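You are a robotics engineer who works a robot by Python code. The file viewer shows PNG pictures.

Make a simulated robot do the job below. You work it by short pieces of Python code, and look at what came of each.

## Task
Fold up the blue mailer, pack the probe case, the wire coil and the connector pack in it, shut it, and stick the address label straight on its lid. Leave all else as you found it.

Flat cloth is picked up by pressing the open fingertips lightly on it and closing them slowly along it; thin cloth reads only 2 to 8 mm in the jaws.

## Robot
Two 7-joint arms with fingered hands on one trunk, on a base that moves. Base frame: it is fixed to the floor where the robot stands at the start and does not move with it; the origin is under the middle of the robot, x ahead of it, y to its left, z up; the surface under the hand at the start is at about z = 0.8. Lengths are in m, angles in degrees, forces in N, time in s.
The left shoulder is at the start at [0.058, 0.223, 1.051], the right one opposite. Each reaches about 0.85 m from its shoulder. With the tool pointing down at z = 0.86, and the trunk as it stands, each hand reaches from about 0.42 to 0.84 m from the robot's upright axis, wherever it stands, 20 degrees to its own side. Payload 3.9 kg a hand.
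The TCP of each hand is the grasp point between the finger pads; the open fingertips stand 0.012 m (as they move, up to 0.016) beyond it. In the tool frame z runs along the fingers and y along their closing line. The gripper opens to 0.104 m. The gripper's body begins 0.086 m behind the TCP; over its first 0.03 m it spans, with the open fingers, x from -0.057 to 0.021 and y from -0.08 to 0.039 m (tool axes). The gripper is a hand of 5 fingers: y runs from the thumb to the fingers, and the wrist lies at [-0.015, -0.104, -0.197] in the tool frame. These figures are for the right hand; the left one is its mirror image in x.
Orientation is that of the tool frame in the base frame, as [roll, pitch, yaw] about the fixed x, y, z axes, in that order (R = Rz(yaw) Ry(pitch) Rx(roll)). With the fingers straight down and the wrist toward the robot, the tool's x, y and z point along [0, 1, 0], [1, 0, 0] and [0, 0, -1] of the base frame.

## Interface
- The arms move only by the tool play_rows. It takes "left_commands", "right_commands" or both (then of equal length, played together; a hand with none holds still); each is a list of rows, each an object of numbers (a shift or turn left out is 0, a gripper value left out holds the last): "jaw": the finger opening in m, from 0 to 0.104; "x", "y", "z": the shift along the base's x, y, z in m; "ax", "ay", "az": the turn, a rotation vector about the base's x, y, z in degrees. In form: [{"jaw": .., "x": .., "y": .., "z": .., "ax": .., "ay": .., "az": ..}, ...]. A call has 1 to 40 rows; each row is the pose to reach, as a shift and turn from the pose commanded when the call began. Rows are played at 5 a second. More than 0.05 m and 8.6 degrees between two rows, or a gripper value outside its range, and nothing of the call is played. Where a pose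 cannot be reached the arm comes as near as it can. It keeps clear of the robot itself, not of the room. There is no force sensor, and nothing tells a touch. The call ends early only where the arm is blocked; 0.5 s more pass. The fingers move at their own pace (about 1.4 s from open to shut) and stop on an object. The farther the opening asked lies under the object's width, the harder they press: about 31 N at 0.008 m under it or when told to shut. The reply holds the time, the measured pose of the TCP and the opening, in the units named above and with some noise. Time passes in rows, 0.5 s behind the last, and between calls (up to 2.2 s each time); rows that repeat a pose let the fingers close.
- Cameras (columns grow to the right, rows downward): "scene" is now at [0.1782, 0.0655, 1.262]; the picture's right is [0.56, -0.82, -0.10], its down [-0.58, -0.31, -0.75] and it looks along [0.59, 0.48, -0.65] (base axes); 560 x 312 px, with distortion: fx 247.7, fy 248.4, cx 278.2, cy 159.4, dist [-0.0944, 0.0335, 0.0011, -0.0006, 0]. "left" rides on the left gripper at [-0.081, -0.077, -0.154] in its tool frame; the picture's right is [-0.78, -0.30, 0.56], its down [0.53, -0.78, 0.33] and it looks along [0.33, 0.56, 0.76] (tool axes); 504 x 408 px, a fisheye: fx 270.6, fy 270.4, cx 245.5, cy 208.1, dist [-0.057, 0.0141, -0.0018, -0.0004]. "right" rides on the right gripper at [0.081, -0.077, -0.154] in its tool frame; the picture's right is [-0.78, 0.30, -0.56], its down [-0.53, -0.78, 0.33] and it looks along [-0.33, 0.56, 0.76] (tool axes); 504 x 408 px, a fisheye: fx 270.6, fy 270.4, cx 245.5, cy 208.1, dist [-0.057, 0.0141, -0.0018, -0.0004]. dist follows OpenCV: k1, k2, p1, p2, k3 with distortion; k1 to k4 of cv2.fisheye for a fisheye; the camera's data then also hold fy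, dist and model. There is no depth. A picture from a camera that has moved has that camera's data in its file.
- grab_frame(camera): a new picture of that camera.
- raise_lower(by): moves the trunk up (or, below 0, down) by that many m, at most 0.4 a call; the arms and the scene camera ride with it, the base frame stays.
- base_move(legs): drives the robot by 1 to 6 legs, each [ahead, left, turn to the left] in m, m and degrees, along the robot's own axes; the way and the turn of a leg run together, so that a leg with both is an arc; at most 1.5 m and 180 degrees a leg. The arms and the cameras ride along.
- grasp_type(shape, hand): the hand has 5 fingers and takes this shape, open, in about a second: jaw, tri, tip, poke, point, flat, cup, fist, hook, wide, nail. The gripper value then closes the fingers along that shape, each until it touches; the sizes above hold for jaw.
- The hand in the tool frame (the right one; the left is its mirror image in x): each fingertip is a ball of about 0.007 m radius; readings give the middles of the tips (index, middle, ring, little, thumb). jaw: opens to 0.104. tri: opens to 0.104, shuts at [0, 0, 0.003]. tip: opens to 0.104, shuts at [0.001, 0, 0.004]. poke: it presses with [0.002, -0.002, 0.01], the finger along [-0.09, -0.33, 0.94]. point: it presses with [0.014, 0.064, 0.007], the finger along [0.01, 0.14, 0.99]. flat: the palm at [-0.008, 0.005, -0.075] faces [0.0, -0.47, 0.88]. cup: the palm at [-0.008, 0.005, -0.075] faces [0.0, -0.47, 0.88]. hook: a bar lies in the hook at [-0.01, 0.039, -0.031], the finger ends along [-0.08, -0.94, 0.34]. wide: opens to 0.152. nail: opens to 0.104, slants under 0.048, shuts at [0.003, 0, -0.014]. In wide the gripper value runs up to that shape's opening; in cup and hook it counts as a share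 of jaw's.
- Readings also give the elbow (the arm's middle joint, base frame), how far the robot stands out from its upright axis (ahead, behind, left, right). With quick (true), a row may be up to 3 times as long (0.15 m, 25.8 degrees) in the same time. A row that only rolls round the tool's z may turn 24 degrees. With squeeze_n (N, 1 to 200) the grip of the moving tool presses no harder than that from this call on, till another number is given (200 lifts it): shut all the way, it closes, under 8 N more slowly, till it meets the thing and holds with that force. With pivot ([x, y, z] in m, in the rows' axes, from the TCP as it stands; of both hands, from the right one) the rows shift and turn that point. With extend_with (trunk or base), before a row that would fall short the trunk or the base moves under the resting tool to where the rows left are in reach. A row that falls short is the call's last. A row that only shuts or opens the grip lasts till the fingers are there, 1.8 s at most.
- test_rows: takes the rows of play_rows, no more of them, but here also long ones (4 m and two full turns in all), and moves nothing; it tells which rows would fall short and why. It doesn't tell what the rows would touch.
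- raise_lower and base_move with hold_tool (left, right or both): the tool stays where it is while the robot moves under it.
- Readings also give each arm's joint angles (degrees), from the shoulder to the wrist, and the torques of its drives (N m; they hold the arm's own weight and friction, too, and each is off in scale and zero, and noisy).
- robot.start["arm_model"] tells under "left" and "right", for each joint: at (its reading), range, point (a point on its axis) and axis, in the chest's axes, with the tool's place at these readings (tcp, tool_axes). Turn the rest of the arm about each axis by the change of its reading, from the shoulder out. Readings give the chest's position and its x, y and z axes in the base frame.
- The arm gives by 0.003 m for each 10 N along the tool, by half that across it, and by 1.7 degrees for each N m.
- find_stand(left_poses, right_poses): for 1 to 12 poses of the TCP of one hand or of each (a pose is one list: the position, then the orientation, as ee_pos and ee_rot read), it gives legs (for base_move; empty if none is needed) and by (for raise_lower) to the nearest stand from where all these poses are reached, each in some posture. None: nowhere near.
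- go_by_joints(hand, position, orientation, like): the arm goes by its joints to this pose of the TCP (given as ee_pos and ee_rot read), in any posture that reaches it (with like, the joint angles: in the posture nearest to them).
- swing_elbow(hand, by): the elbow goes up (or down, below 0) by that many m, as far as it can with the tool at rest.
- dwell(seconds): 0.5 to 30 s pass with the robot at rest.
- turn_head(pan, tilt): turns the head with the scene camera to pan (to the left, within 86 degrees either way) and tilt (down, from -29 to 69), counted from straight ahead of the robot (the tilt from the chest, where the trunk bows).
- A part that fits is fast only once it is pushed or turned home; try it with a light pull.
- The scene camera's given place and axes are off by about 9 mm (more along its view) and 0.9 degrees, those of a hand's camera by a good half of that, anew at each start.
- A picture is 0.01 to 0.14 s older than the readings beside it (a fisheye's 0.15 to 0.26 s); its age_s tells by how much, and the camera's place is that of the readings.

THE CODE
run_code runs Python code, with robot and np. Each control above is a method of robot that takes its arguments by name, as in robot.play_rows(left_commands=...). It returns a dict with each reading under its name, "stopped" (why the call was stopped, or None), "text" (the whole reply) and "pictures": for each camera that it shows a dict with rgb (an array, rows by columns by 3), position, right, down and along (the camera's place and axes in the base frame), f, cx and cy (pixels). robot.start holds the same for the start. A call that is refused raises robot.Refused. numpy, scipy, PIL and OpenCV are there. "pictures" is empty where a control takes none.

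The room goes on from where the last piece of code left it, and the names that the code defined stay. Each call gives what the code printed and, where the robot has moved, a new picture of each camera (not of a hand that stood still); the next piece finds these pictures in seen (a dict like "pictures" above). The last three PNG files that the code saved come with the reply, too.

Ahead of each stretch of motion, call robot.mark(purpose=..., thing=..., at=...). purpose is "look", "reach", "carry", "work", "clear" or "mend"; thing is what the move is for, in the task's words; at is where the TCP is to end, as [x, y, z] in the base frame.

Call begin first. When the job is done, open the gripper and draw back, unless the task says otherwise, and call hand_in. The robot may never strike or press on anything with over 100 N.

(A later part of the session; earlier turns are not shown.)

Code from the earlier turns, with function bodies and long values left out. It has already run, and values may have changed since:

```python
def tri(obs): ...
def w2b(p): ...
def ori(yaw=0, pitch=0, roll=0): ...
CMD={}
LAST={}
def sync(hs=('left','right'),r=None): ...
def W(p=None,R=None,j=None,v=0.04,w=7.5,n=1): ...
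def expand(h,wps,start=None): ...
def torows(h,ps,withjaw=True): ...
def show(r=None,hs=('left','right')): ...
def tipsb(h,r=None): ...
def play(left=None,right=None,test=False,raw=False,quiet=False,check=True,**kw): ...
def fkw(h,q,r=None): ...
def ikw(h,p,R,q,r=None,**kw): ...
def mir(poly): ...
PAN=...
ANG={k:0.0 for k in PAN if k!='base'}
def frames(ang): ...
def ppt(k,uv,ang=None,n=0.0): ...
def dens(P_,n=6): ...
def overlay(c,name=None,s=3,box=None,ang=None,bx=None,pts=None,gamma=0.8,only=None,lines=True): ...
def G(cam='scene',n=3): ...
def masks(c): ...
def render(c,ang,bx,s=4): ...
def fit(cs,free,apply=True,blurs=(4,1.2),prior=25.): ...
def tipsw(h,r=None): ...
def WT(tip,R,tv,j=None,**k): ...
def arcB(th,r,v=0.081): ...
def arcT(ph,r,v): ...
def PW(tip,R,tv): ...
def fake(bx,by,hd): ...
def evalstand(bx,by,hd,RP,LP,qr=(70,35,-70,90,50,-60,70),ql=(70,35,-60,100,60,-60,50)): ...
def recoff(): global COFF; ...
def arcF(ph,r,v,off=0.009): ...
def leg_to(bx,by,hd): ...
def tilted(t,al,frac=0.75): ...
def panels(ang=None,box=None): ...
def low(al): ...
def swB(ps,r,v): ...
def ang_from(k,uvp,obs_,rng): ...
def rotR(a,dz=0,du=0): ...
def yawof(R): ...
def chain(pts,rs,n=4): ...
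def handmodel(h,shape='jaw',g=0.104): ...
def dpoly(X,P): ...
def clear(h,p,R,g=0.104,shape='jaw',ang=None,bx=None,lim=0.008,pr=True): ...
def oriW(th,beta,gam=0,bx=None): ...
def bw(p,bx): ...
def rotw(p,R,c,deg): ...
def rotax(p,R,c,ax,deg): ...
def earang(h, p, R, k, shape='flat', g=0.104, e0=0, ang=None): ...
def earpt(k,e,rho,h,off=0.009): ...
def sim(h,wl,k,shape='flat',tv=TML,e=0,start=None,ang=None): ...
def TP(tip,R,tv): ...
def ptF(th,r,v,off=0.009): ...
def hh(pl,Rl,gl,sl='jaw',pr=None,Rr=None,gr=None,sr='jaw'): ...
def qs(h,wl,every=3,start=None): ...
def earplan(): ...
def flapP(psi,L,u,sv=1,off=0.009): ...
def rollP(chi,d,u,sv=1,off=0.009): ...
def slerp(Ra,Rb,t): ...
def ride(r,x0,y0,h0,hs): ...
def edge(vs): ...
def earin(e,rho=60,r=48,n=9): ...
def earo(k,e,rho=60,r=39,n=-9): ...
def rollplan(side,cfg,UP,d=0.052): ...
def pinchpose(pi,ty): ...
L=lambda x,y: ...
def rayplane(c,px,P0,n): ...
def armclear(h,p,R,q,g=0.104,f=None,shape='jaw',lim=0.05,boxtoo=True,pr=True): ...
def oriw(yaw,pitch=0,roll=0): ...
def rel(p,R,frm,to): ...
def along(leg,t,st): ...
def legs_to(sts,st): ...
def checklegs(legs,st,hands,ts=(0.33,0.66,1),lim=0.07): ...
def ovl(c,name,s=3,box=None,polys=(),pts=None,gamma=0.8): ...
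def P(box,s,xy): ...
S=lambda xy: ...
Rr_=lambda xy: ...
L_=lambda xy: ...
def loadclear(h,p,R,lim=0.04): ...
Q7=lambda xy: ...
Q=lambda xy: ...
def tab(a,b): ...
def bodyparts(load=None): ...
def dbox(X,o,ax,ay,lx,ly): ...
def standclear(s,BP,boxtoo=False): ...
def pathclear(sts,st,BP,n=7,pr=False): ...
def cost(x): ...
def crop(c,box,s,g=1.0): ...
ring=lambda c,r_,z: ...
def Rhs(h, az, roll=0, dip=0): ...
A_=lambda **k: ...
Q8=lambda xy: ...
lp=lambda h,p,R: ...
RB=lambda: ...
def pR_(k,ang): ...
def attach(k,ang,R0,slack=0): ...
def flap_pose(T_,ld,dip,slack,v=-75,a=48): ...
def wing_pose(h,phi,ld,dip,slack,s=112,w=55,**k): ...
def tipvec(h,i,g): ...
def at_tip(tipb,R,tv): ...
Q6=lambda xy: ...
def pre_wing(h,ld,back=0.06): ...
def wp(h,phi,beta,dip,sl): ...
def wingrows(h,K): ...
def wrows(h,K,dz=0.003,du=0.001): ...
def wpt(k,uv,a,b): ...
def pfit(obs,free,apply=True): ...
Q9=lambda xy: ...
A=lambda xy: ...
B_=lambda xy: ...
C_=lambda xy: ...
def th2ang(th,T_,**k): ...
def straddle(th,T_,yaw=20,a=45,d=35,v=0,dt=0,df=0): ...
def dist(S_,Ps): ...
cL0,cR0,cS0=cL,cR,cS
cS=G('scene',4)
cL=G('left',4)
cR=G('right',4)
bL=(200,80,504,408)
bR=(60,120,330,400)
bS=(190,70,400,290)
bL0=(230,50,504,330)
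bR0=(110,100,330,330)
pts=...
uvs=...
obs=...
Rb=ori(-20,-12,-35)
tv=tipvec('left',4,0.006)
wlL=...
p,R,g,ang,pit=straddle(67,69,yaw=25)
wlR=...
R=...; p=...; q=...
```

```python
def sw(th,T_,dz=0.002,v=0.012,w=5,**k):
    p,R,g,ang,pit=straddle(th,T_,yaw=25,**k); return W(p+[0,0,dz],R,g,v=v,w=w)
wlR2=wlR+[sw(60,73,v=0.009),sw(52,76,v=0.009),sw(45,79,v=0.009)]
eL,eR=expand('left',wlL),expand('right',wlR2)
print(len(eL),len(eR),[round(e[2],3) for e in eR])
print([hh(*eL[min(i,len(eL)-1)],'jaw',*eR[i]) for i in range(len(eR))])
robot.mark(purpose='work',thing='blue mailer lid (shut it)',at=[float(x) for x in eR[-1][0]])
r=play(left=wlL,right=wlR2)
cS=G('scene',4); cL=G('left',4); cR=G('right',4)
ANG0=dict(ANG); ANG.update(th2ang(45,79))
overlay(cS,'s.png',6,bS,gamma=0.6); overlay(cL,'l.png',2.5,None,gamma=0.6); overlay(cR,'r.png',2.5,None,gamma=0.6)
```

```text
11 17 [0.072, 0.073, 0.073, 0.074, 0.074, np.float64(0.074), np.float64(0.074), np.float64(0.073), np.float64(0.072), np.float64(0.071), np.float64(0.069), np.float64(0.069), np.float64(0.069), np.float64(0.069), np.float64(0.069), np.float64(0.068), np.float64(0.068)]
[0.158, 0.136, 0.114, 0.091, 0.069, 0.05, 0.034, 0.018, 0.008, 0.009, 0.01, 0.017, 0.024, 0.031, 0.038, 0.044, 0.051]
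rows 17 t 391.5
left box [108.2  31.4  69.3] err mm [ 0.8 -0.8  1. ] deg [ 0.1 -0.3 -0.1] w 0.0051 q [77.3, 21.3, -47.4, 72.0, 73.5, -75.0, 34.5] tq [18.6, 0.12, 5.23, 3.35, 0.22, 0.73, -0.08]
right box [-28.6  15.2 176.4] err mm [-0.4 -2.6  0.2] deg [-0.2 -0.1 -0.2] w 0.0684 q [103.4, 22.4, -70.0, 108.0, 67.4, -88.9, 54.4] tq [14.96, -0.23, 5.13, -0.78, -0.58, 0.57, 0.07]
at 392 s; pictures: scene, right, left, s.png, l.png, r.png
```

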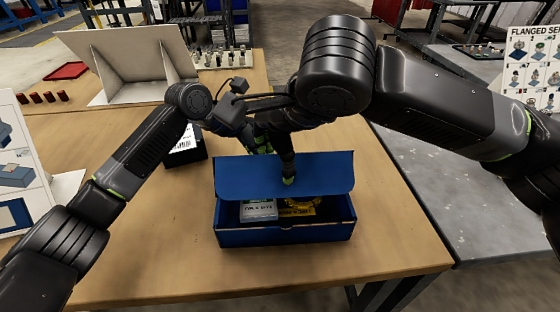

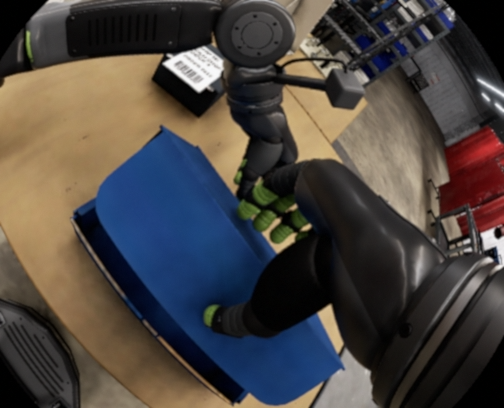

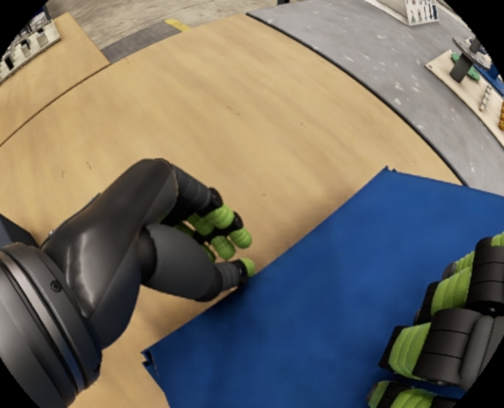

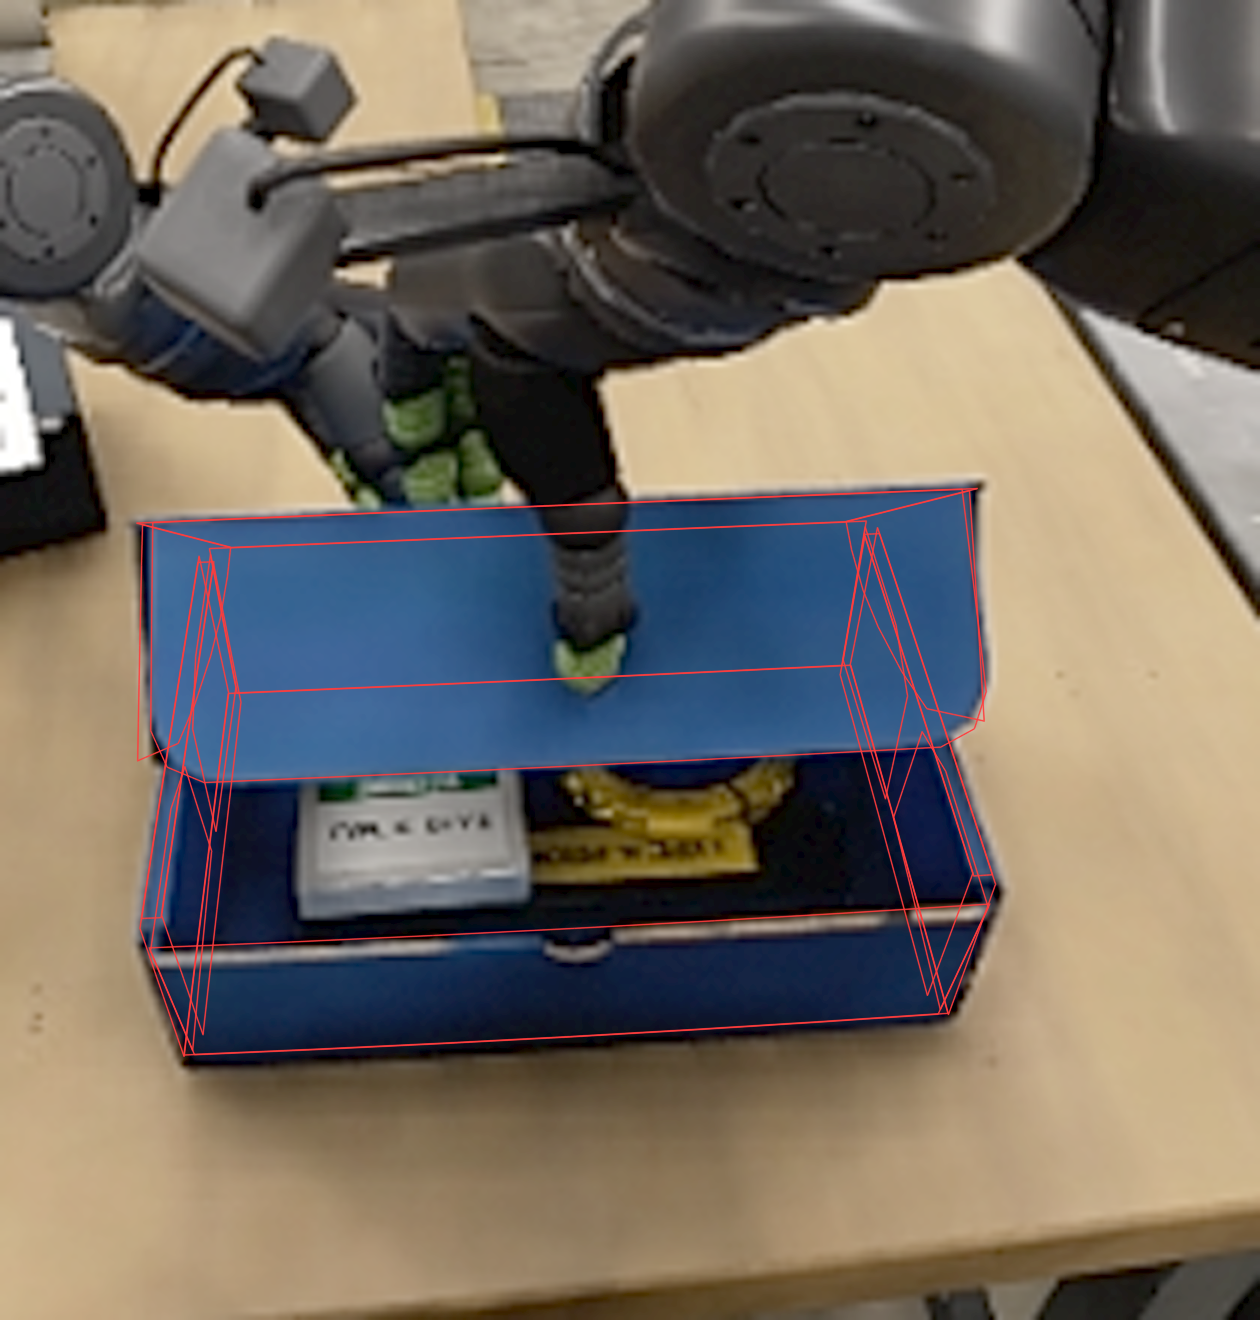

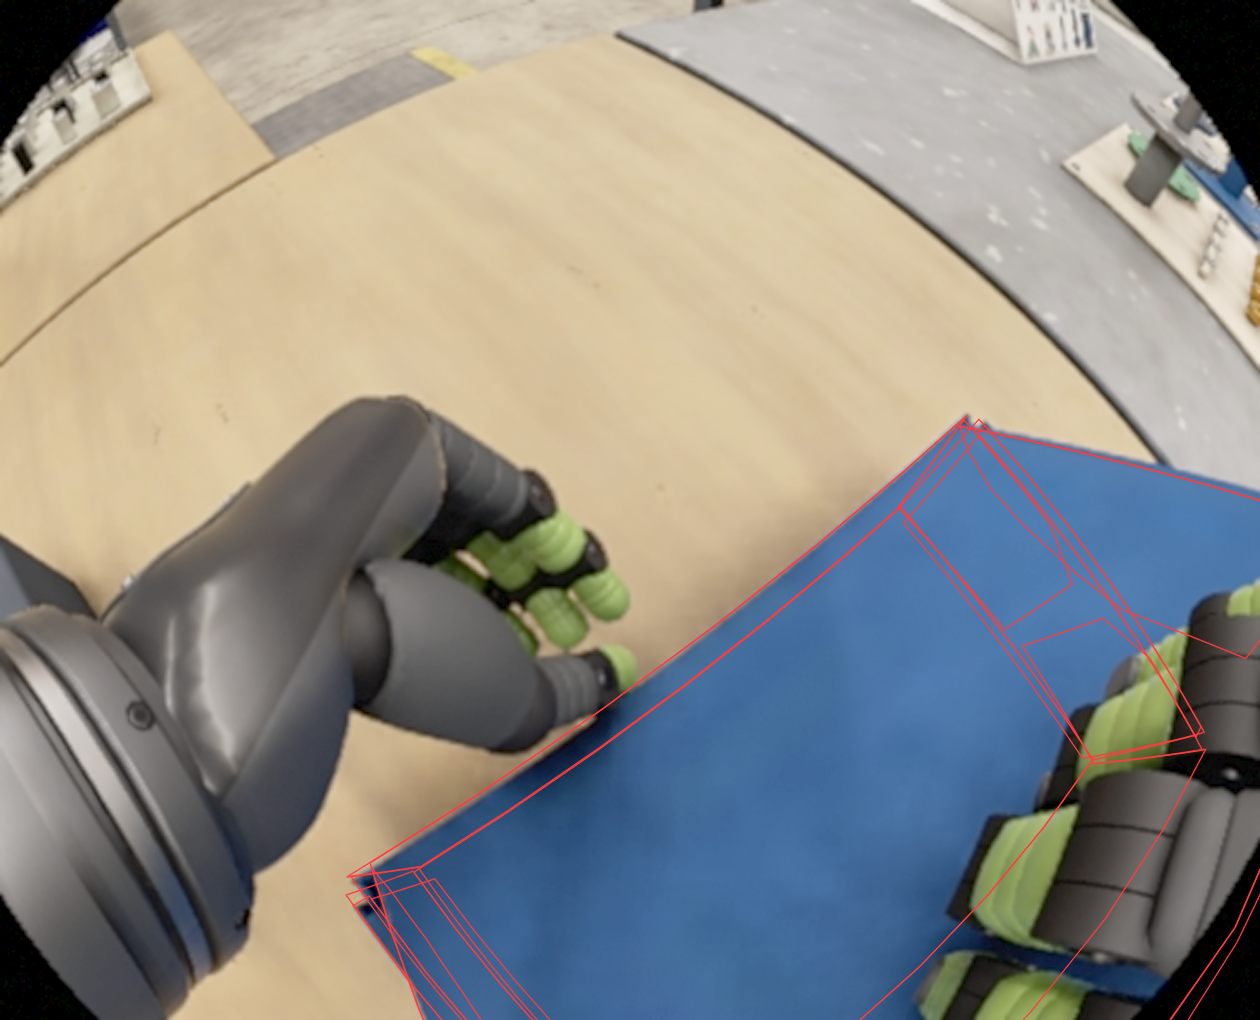

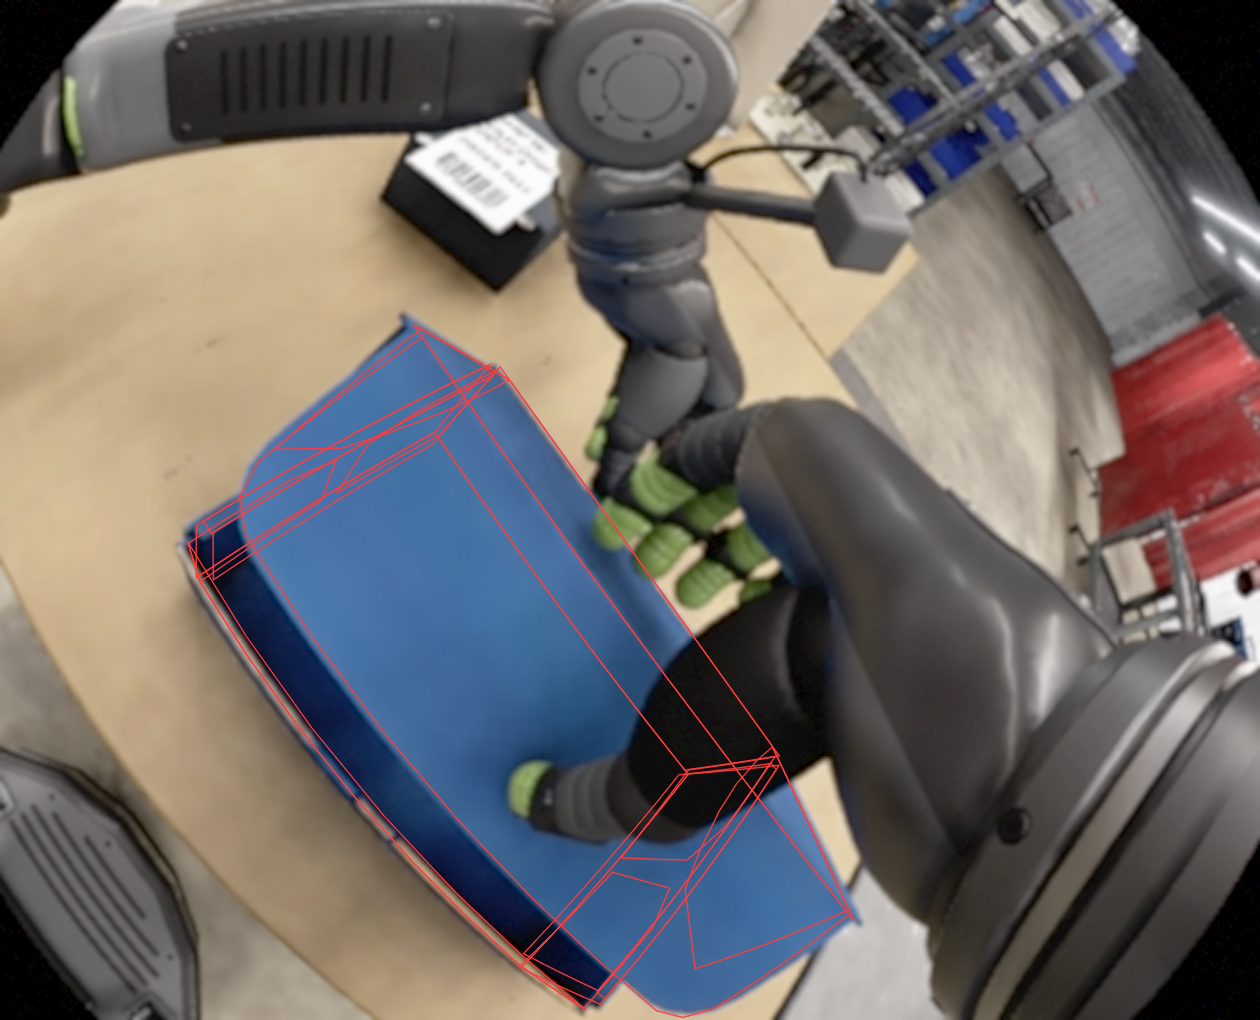

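```python
bF=(0,0,504,408)
ANG.update(wL=87,wR=87)
obs=[(cS,P(bS,6,(134,523)),'lid',(319,119)),(cS,P(bS,6,(986,484)),'lid',(319,-119)),(cR,P(bF,2.5,(403,317)),'lid',(319,119)),(cR,P(bF,2.5,(861,920)),'lid',(319,-119)),
(cS,P(bS,6,(560,766)),'T',((389.5,100),(389.5,-100))),(cR,P(bF,2.5,(400,770)),'T',((389.5,100),(389.5,-100))),
(cS,P(bS,6,(184,1066)),'base',(-82,131)),(cS,P(bS,6,(955,1020)),'base',(-82,-131)),(cS,P(bS,6,(148,960)),'F',(-159,127.5)),(cS,P(bS,6,(993,912)),'F',(-159,-127.5)),
(cR,P(bF,2.5,(180,548)),'F',(-159,127.5)),(cR,P(bF,2.5,(583,1008)),'F',(-159,-127.5)),
(cL,P(bF,2.5,(353,878)),'B',(160,127.5)),(cL,P(bF,2.5,(967,416)),'B',(160,-127.5))]
pfit(obs,['x','y','yaw','lid','B','F','T'])
print('theta',180-ANG['B']-ANG['lid'],'tip',(ppt('T',(389.5,0))*1000).round(1),'ridge',(ppt('lid',(317,0))*1000).round(1),'hinge',(ppt('lid',(160,0))*1000).round(1))
print('L tips',tipsb('left') if True else '')
print('R tips',tipsb('right'))
```

```text
pfit {'lid': 49.2, 'B': 85.3, 'F': 85.2, 'T': 72.0} [0.4203 0.0615 0.8   ] 4.19 res [-0.1, -0.0, -1.2, 0.1, 2.6, 2.2, -1.4, 1.1, 1.0, 0.4, -0.1, -0.0, -0.8, -0.1, 0.1, -0.4, -0.2, -0.5, 0.4, -0.5, 0.2, 2.0, -1.8, 2.4, -0.4, 0.5]
theta 45.447247559274835 tip [-86.1   0.  157.9] ridge [-21.3   0.  190.3] hinge [88.8  0.  78.4]
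L tips [[0.1185 0.0195 0.0673]
 [0.1208 0.0341 0.0579]
 [0.1272 0.0494 0.0515]
 [0.1356 0.0665 0.0538]
 [0.1    0.0329 0.0688]]
R tips [[ 0.0106  0.0372  0.1723]
 [ 0.0164  0.0226  0.1723]
 [ 0.0203  0.0062  0.175 ]
 [ 0.0285 -0.0079  0.1893]
 [-0.0648 -0.0026  0.1737]]
at 392 s; pictures: none, as the robot has not moved
```

```python
pL=CMD['left'][0]+RB()@np.array([-0.0035,0,0])
wl=[sw(38,88,dz=0.002,v=0.007,w=4),sw(32.5,100,dz=0.002,v=0.007,w=4)]
for e in expand('right',wl): print((w2b(e[0])*1000).round(1),round(e[2],4))
robot.mark(purpose='work',thing='blue mailer tuck flap',at=[float(x) for x in wl[-1]['p']])
r=play(left=[W(pL,n=2)],right=wl)
cS=G('scene',4); cL=G('left',4); cR=G('right',4)
ANG.update(th2ang(32.5,100))
overlay(cS,'s.png',6,bS,gamma=0.6); overlay(cL,'l.png',2.5,None,gamma=0.6); overlay(cR,'r.png',2.5,None,gamma=0.6)
print(tipsb('left')[4],tipsb('right')[[0,4]])
```

```text
[-28.3  17.2 170.2] 0.0669
[-31.6  16.8 164.2] 0.0656
[-35.   16.5 158.2] 0.0644
[-36.1  15.7 153.1] 0.0623
[-37.2  14.9 147.9] 0.0602
[-38.4  14.1 142.8] 0.0581
rows 6 t 393.3
left box [108.3  28.2  69.1] err mm [ 1.1 -3.   0.8] deg [ 0.2 -0.3  0.1] w 0.0052 q [77.0, 21.6, -47.3, 73.1, 73.2, -75.2, 35.3] tq [17.97, -0.81, 5.45, 5.21, 0.98, 0.36, -0.01]
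right box [-39.3  11.6 143.6] err mm [-0.9 -2.5  0.8] deg [ 0.1 -0.4 -0.2] w 0.0552 q [92.9, 31.6, -74.1, 129.5, 37.3, -79.7, 67.2] tq [12.27, 0.66, 4.42, -0.68, -0.87, 0.51, 0.17]
[0.0984 0.0307 0.0685] [[-0.0113  0.0309  0.1523]
 [-0.0677 -0.0026  0.1275]]
at 393 s; pictures: scene, right, left, s.png, l.png, r.png
```

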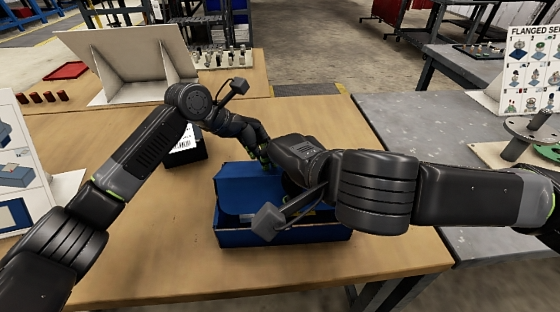

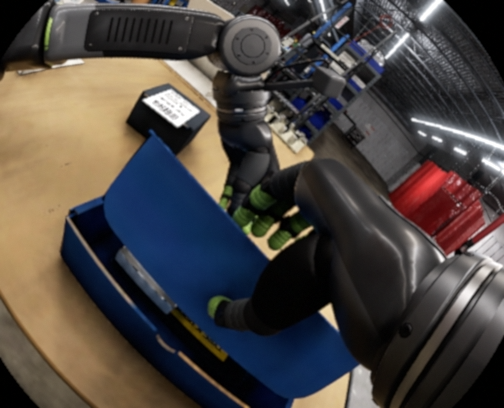

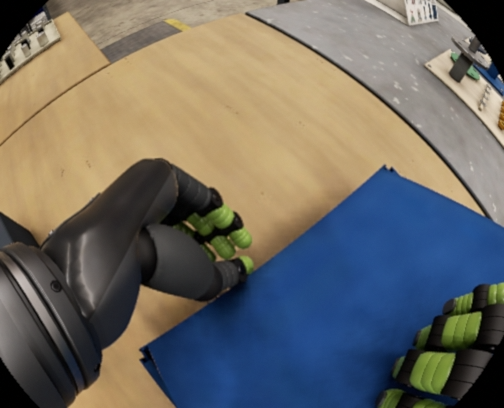

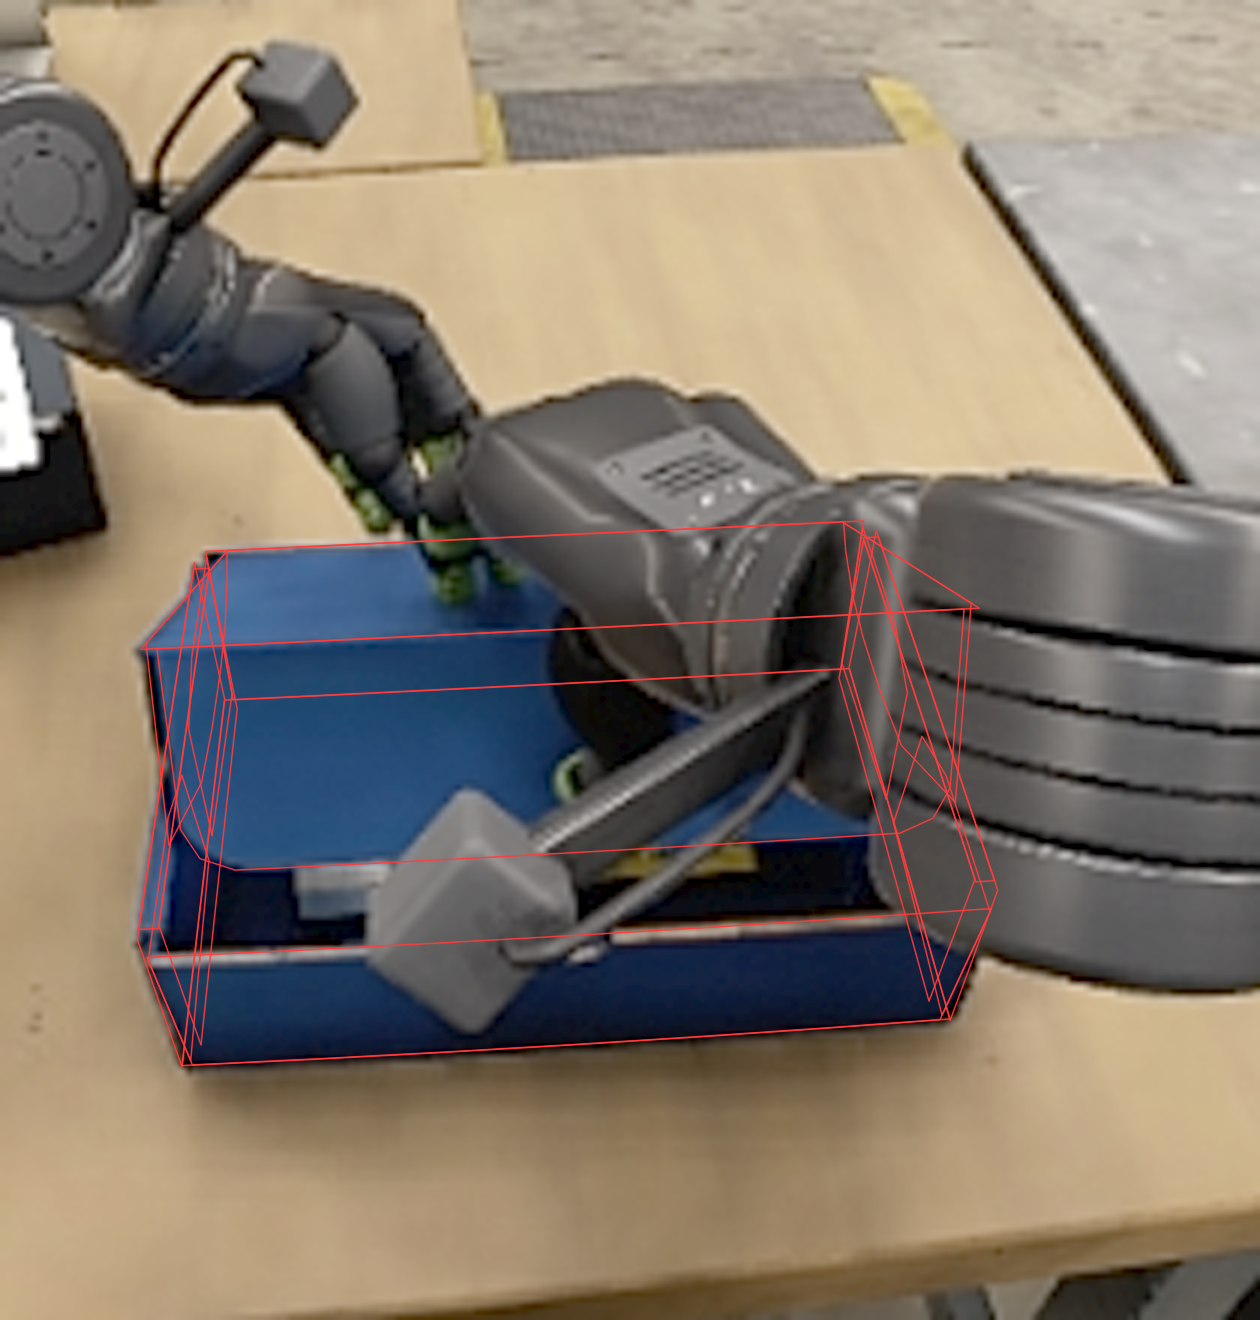

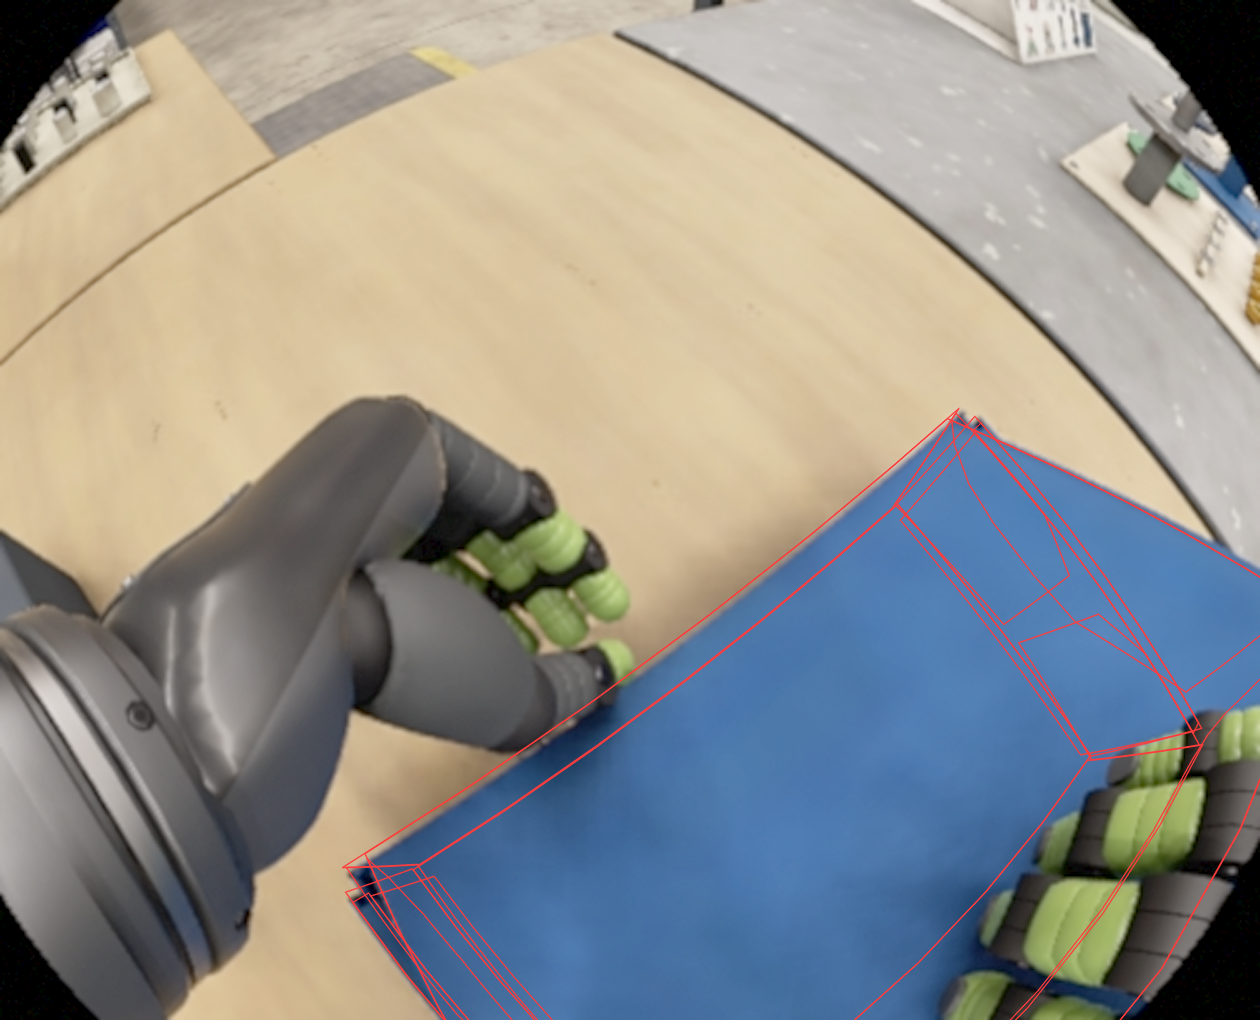

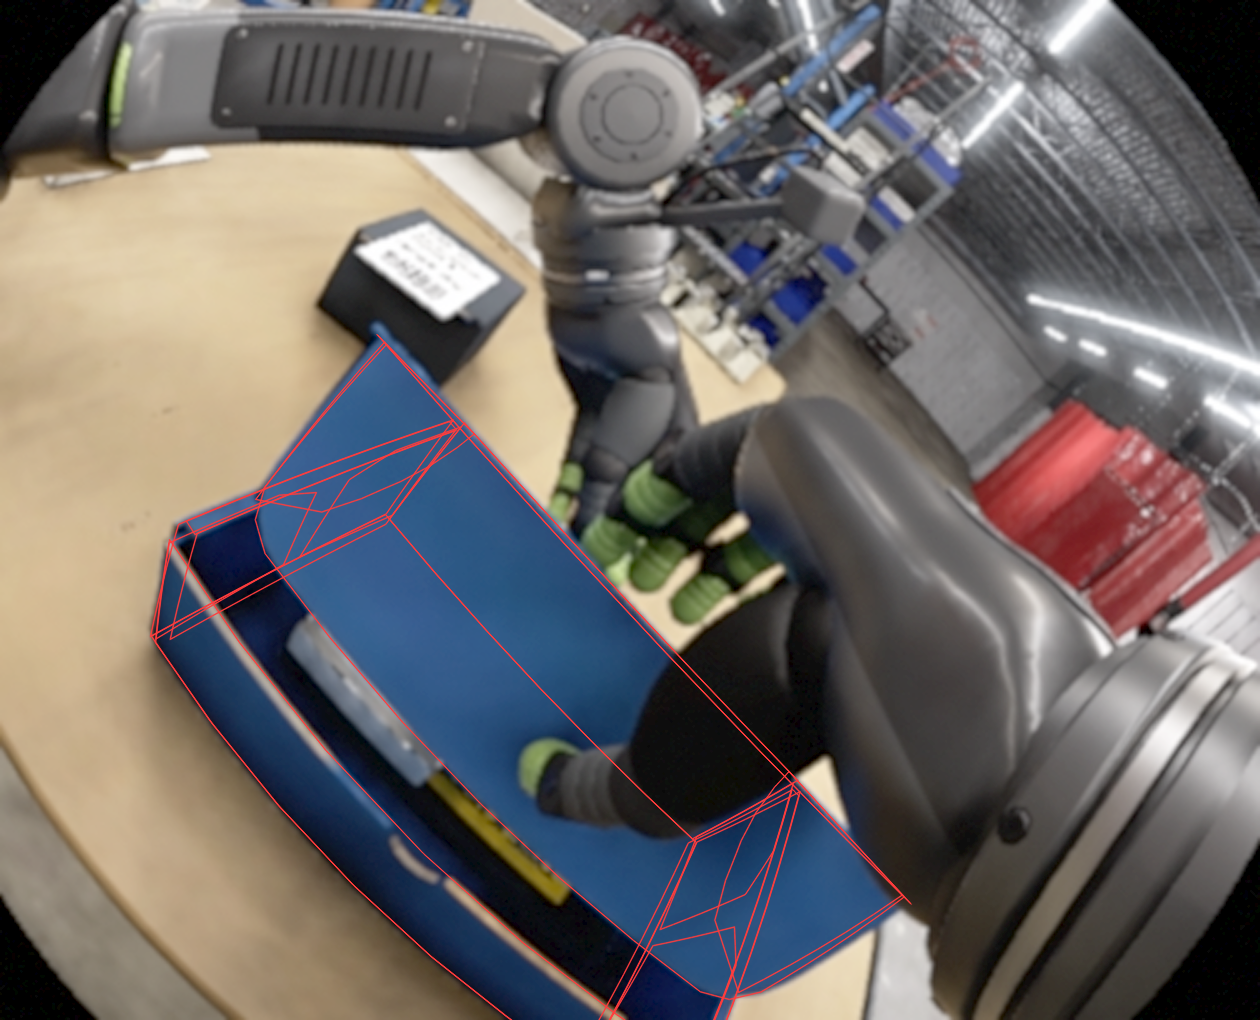

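```python
def fpush(th,pit,g,d=35,v=0.031,yaw=25,dz=0.0,T_=90):
    ang=th2ang(th,T_); R=ori(yaw,pit,0)
    Pf=ppt('lid',(317-d,v*1000),ang,-8.5)
    return at_tip(Pf,R,tipvec('right',0,g))+[0,0,dz],R,g,ang
keys=[]
for th,T_ in ((26,101),(21,100)):
    p,R,g,ang,pit=straddle(th,T_,yaw=25); keys.append((p+[0,0,0.001],R,g,ang))
keys+=[fpush(20,24,0.068,T_=90),fpush(18,17,0.083,T_=86),fpush(9,15,0.085,T_=86),fpush(0,13,0.085,T_=88)]
q=np.array(LAST['right_joint angles'])
for p,R,g,ang in keys:
    q,e,a,Ps=ikw('right',p,R,q,it=60)
    print((w2b(p)*1000).round(1),round(g,3),q.round(),[ (w2b(p+R@tipvec('right',i,g))*1000).round().tolist() for i in (0,1,2,4)],'tip',(ppt('T',(389.5,0),ang)*1000).round(),hh(*CMD['left'],'jaw',p,R,g))
    clear('right',p,R,g,ang=ang,lim=0.012)
```

```text
[-44.2  13.  126.7] 0.057 [ 88.  33. -76. 133.  27. -78.  69.] [[-17.0, 32.0, 141.0], [-9.0, 17.0, 140.0], [-4.0, 1.0, 143.0], [-73.0, -0.0, 108.0]] tip [-71.   0.  77.] 0.099
   index-lid:1 middle-lid:3 ring-lid:9 thumb-T:1
[-48.1  12.4 114.9] 0.057 [ 78.  33. -72. 136.  17. -79.  66.] [[-22.0, 31.0, 131.0], [-14.0, 16.0, 130.0], [-9.0, -0.0, 134.0], [-75.0, -0.0, 94.0]] tip [-72.   0.  64.] 0.103
   index-lid:1 middle-lid:3 ring-lid:8 thumb-T:1
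[-55.4   9.2 114.2] 0.068 [ 90.  34. -78. 134.  31. -79.  71.] [[-23.0, 31.0, 128.0], [-15.0, 16.0, 127.0], [-10.0, -0.0, 131.0], [-89.0, -7.0, 95.0]] tip [-83.   0.  64.] 0.103
   index-lid:0 middle-lid:2 ring-lid:7 thumb-F:9 thumb-T:8
[-64.9   5.6 112.9] 0.083 [ 99.  33. -82. 132.  42. -78.  73.] [[-25.0, 31.0, 124.0], [-17.0, 16.0, 123.0], [-11.0, -0.0, 127.0], [-107.0, -14.0, 97.0]] tip [-88.   0.  60.] 0.104
   index-lid:0 middle-lid:1 ring-lid:7
[-71.8   5.   96. ] 0.085 [ 98.  33. -84. 132.  42. -78.  74.] [[-30.0, 31.0, 106.0], [-23.0, 16.0, 105.0], [-17.0, -0.0, 109.0], [-116.0, -15.0, 81.0]] tip [-83.   0.  32.] 0.107
   index-lid:0 middle-lid:0 ring-lid:5
[-74.9   4.9  78.7] 0.085 [ 96.  33. -85. 132.  41. -79.  73.] [[-33.0, 31.0, 87.0], [-26.0, 16.0, 86.0], [-19.0, -0.0, 90.0], [-119.0, -16.0, 65.0]] tip [-71.   0.   6.] 0.107
   index-lid:0 middle-lid:-1 ring-lid:3
at 393 s; pictures: none, as the robot has not moved
```

```python
wl=[W(p,R,g,v=v,w=5) for (p,R,g,ang),v in zip(keys,(0.009,0.008,0.008,0.008,0.01,0.007))]
robot.mark(purpose='work',thing='blue mailer lid (tuck flap in, press shut)',at=[float(x) for x in wl[-1]['p']])
r=play(right=wl)
cS=G('scene',4); cL=G('left',4); cR=G('right',4)
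ANG.update(th2ang(0,84)); ANG.update(wL=88,wR=88)
overlay(cS,'s.png',6,bS,gamma=0.6); overlay(cL,'l.png',2.5,None,gamma=0.6); overlay(cR,'r.png',2.5,None,gamma=0.6)
print(tipsb('left')[4],tipsb('right'))
```

```text
rows 13 t 396.4
right box [-75.1   4.   79.3] err mm [-0.2 -0.8  0.6] deg [ 0.3 -0.6 -0.3] w 0.0844 q [88.1, 32.2, -78.0, 132.7, 37.2, -82.7, 69.1] tq [12.02, -0.33, 4.1, 1.26, -0.15, 0.24, 0.15]
[0.0967 0.0302 0.0685] [[-0.0324  0.032   0.0867]
 [-0.0245  0.0147  0.0887]
 [-0.0191 -0.0001  0.0897]
 [-0.0165 -0.016   0.106 ]
 [-0.1186 -0.0156  0.0641]]
at 396 s; pictures: scene, right, s.png, l.png, r.png
```

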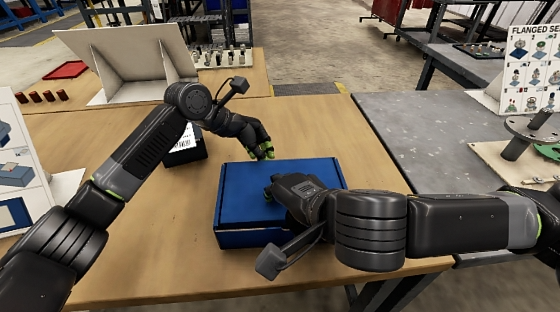

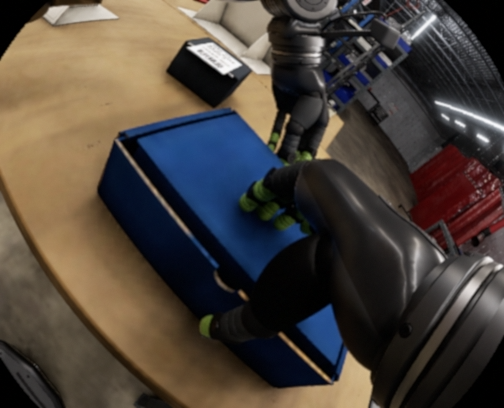

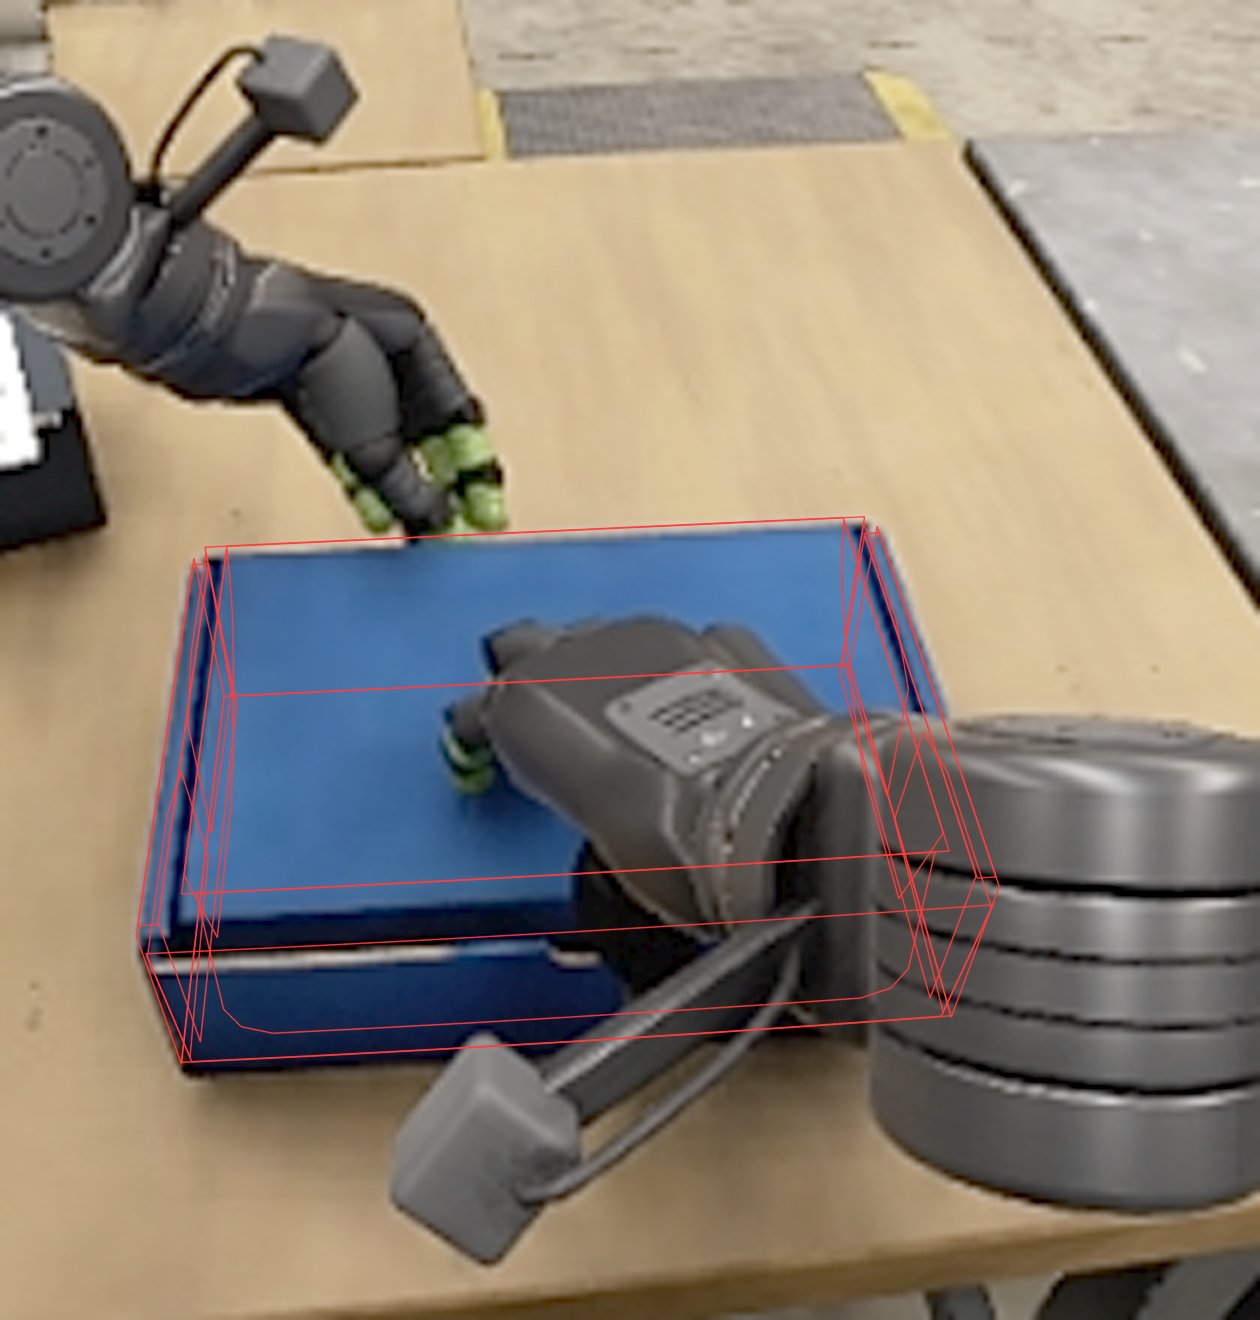

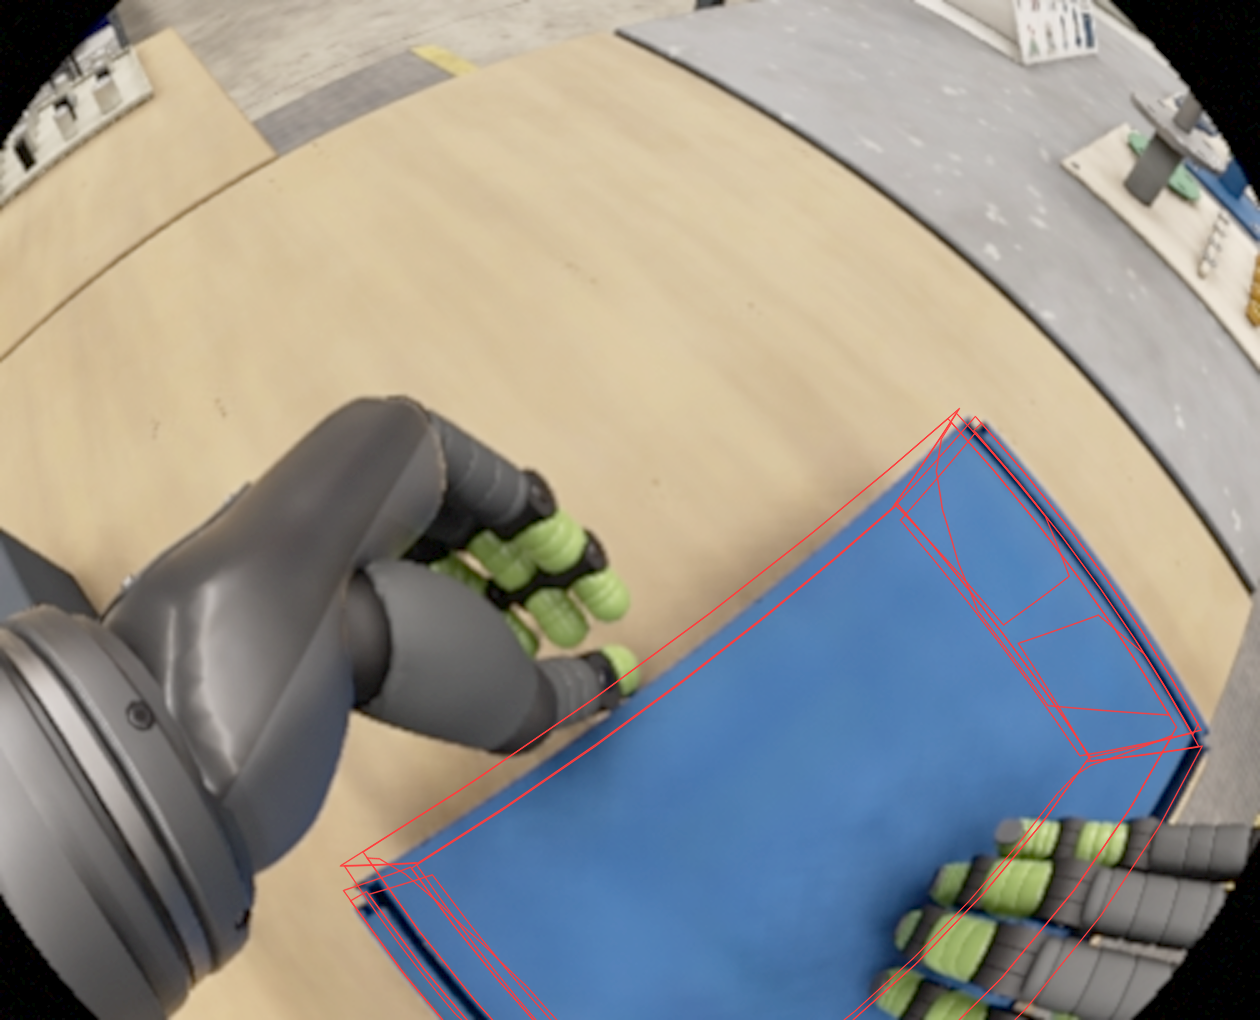

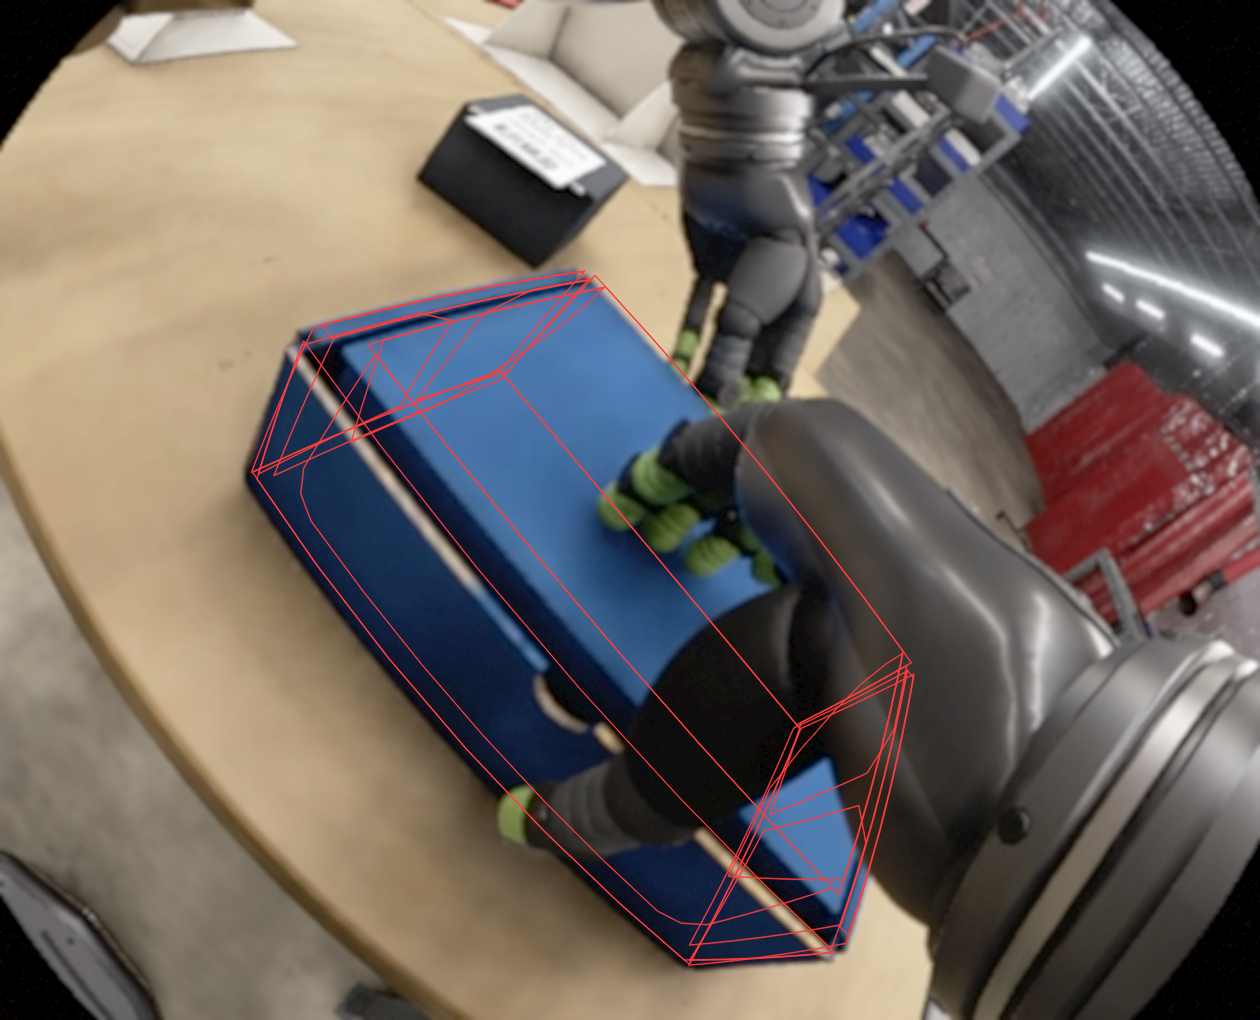

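```python
overlay(cR,'r.png',8,(90,90,260,230),gamma=0.6,lines=False)
overlay(cS,'s.png',12,(205,150,295,255),gamma=0.6,lines=False)
overlay(cL,'l.png',8,(370,150,504,340),gamma=0.6,lines=False)
```

```text
at 396 s; pictures: r.png, s.png, l.png
```

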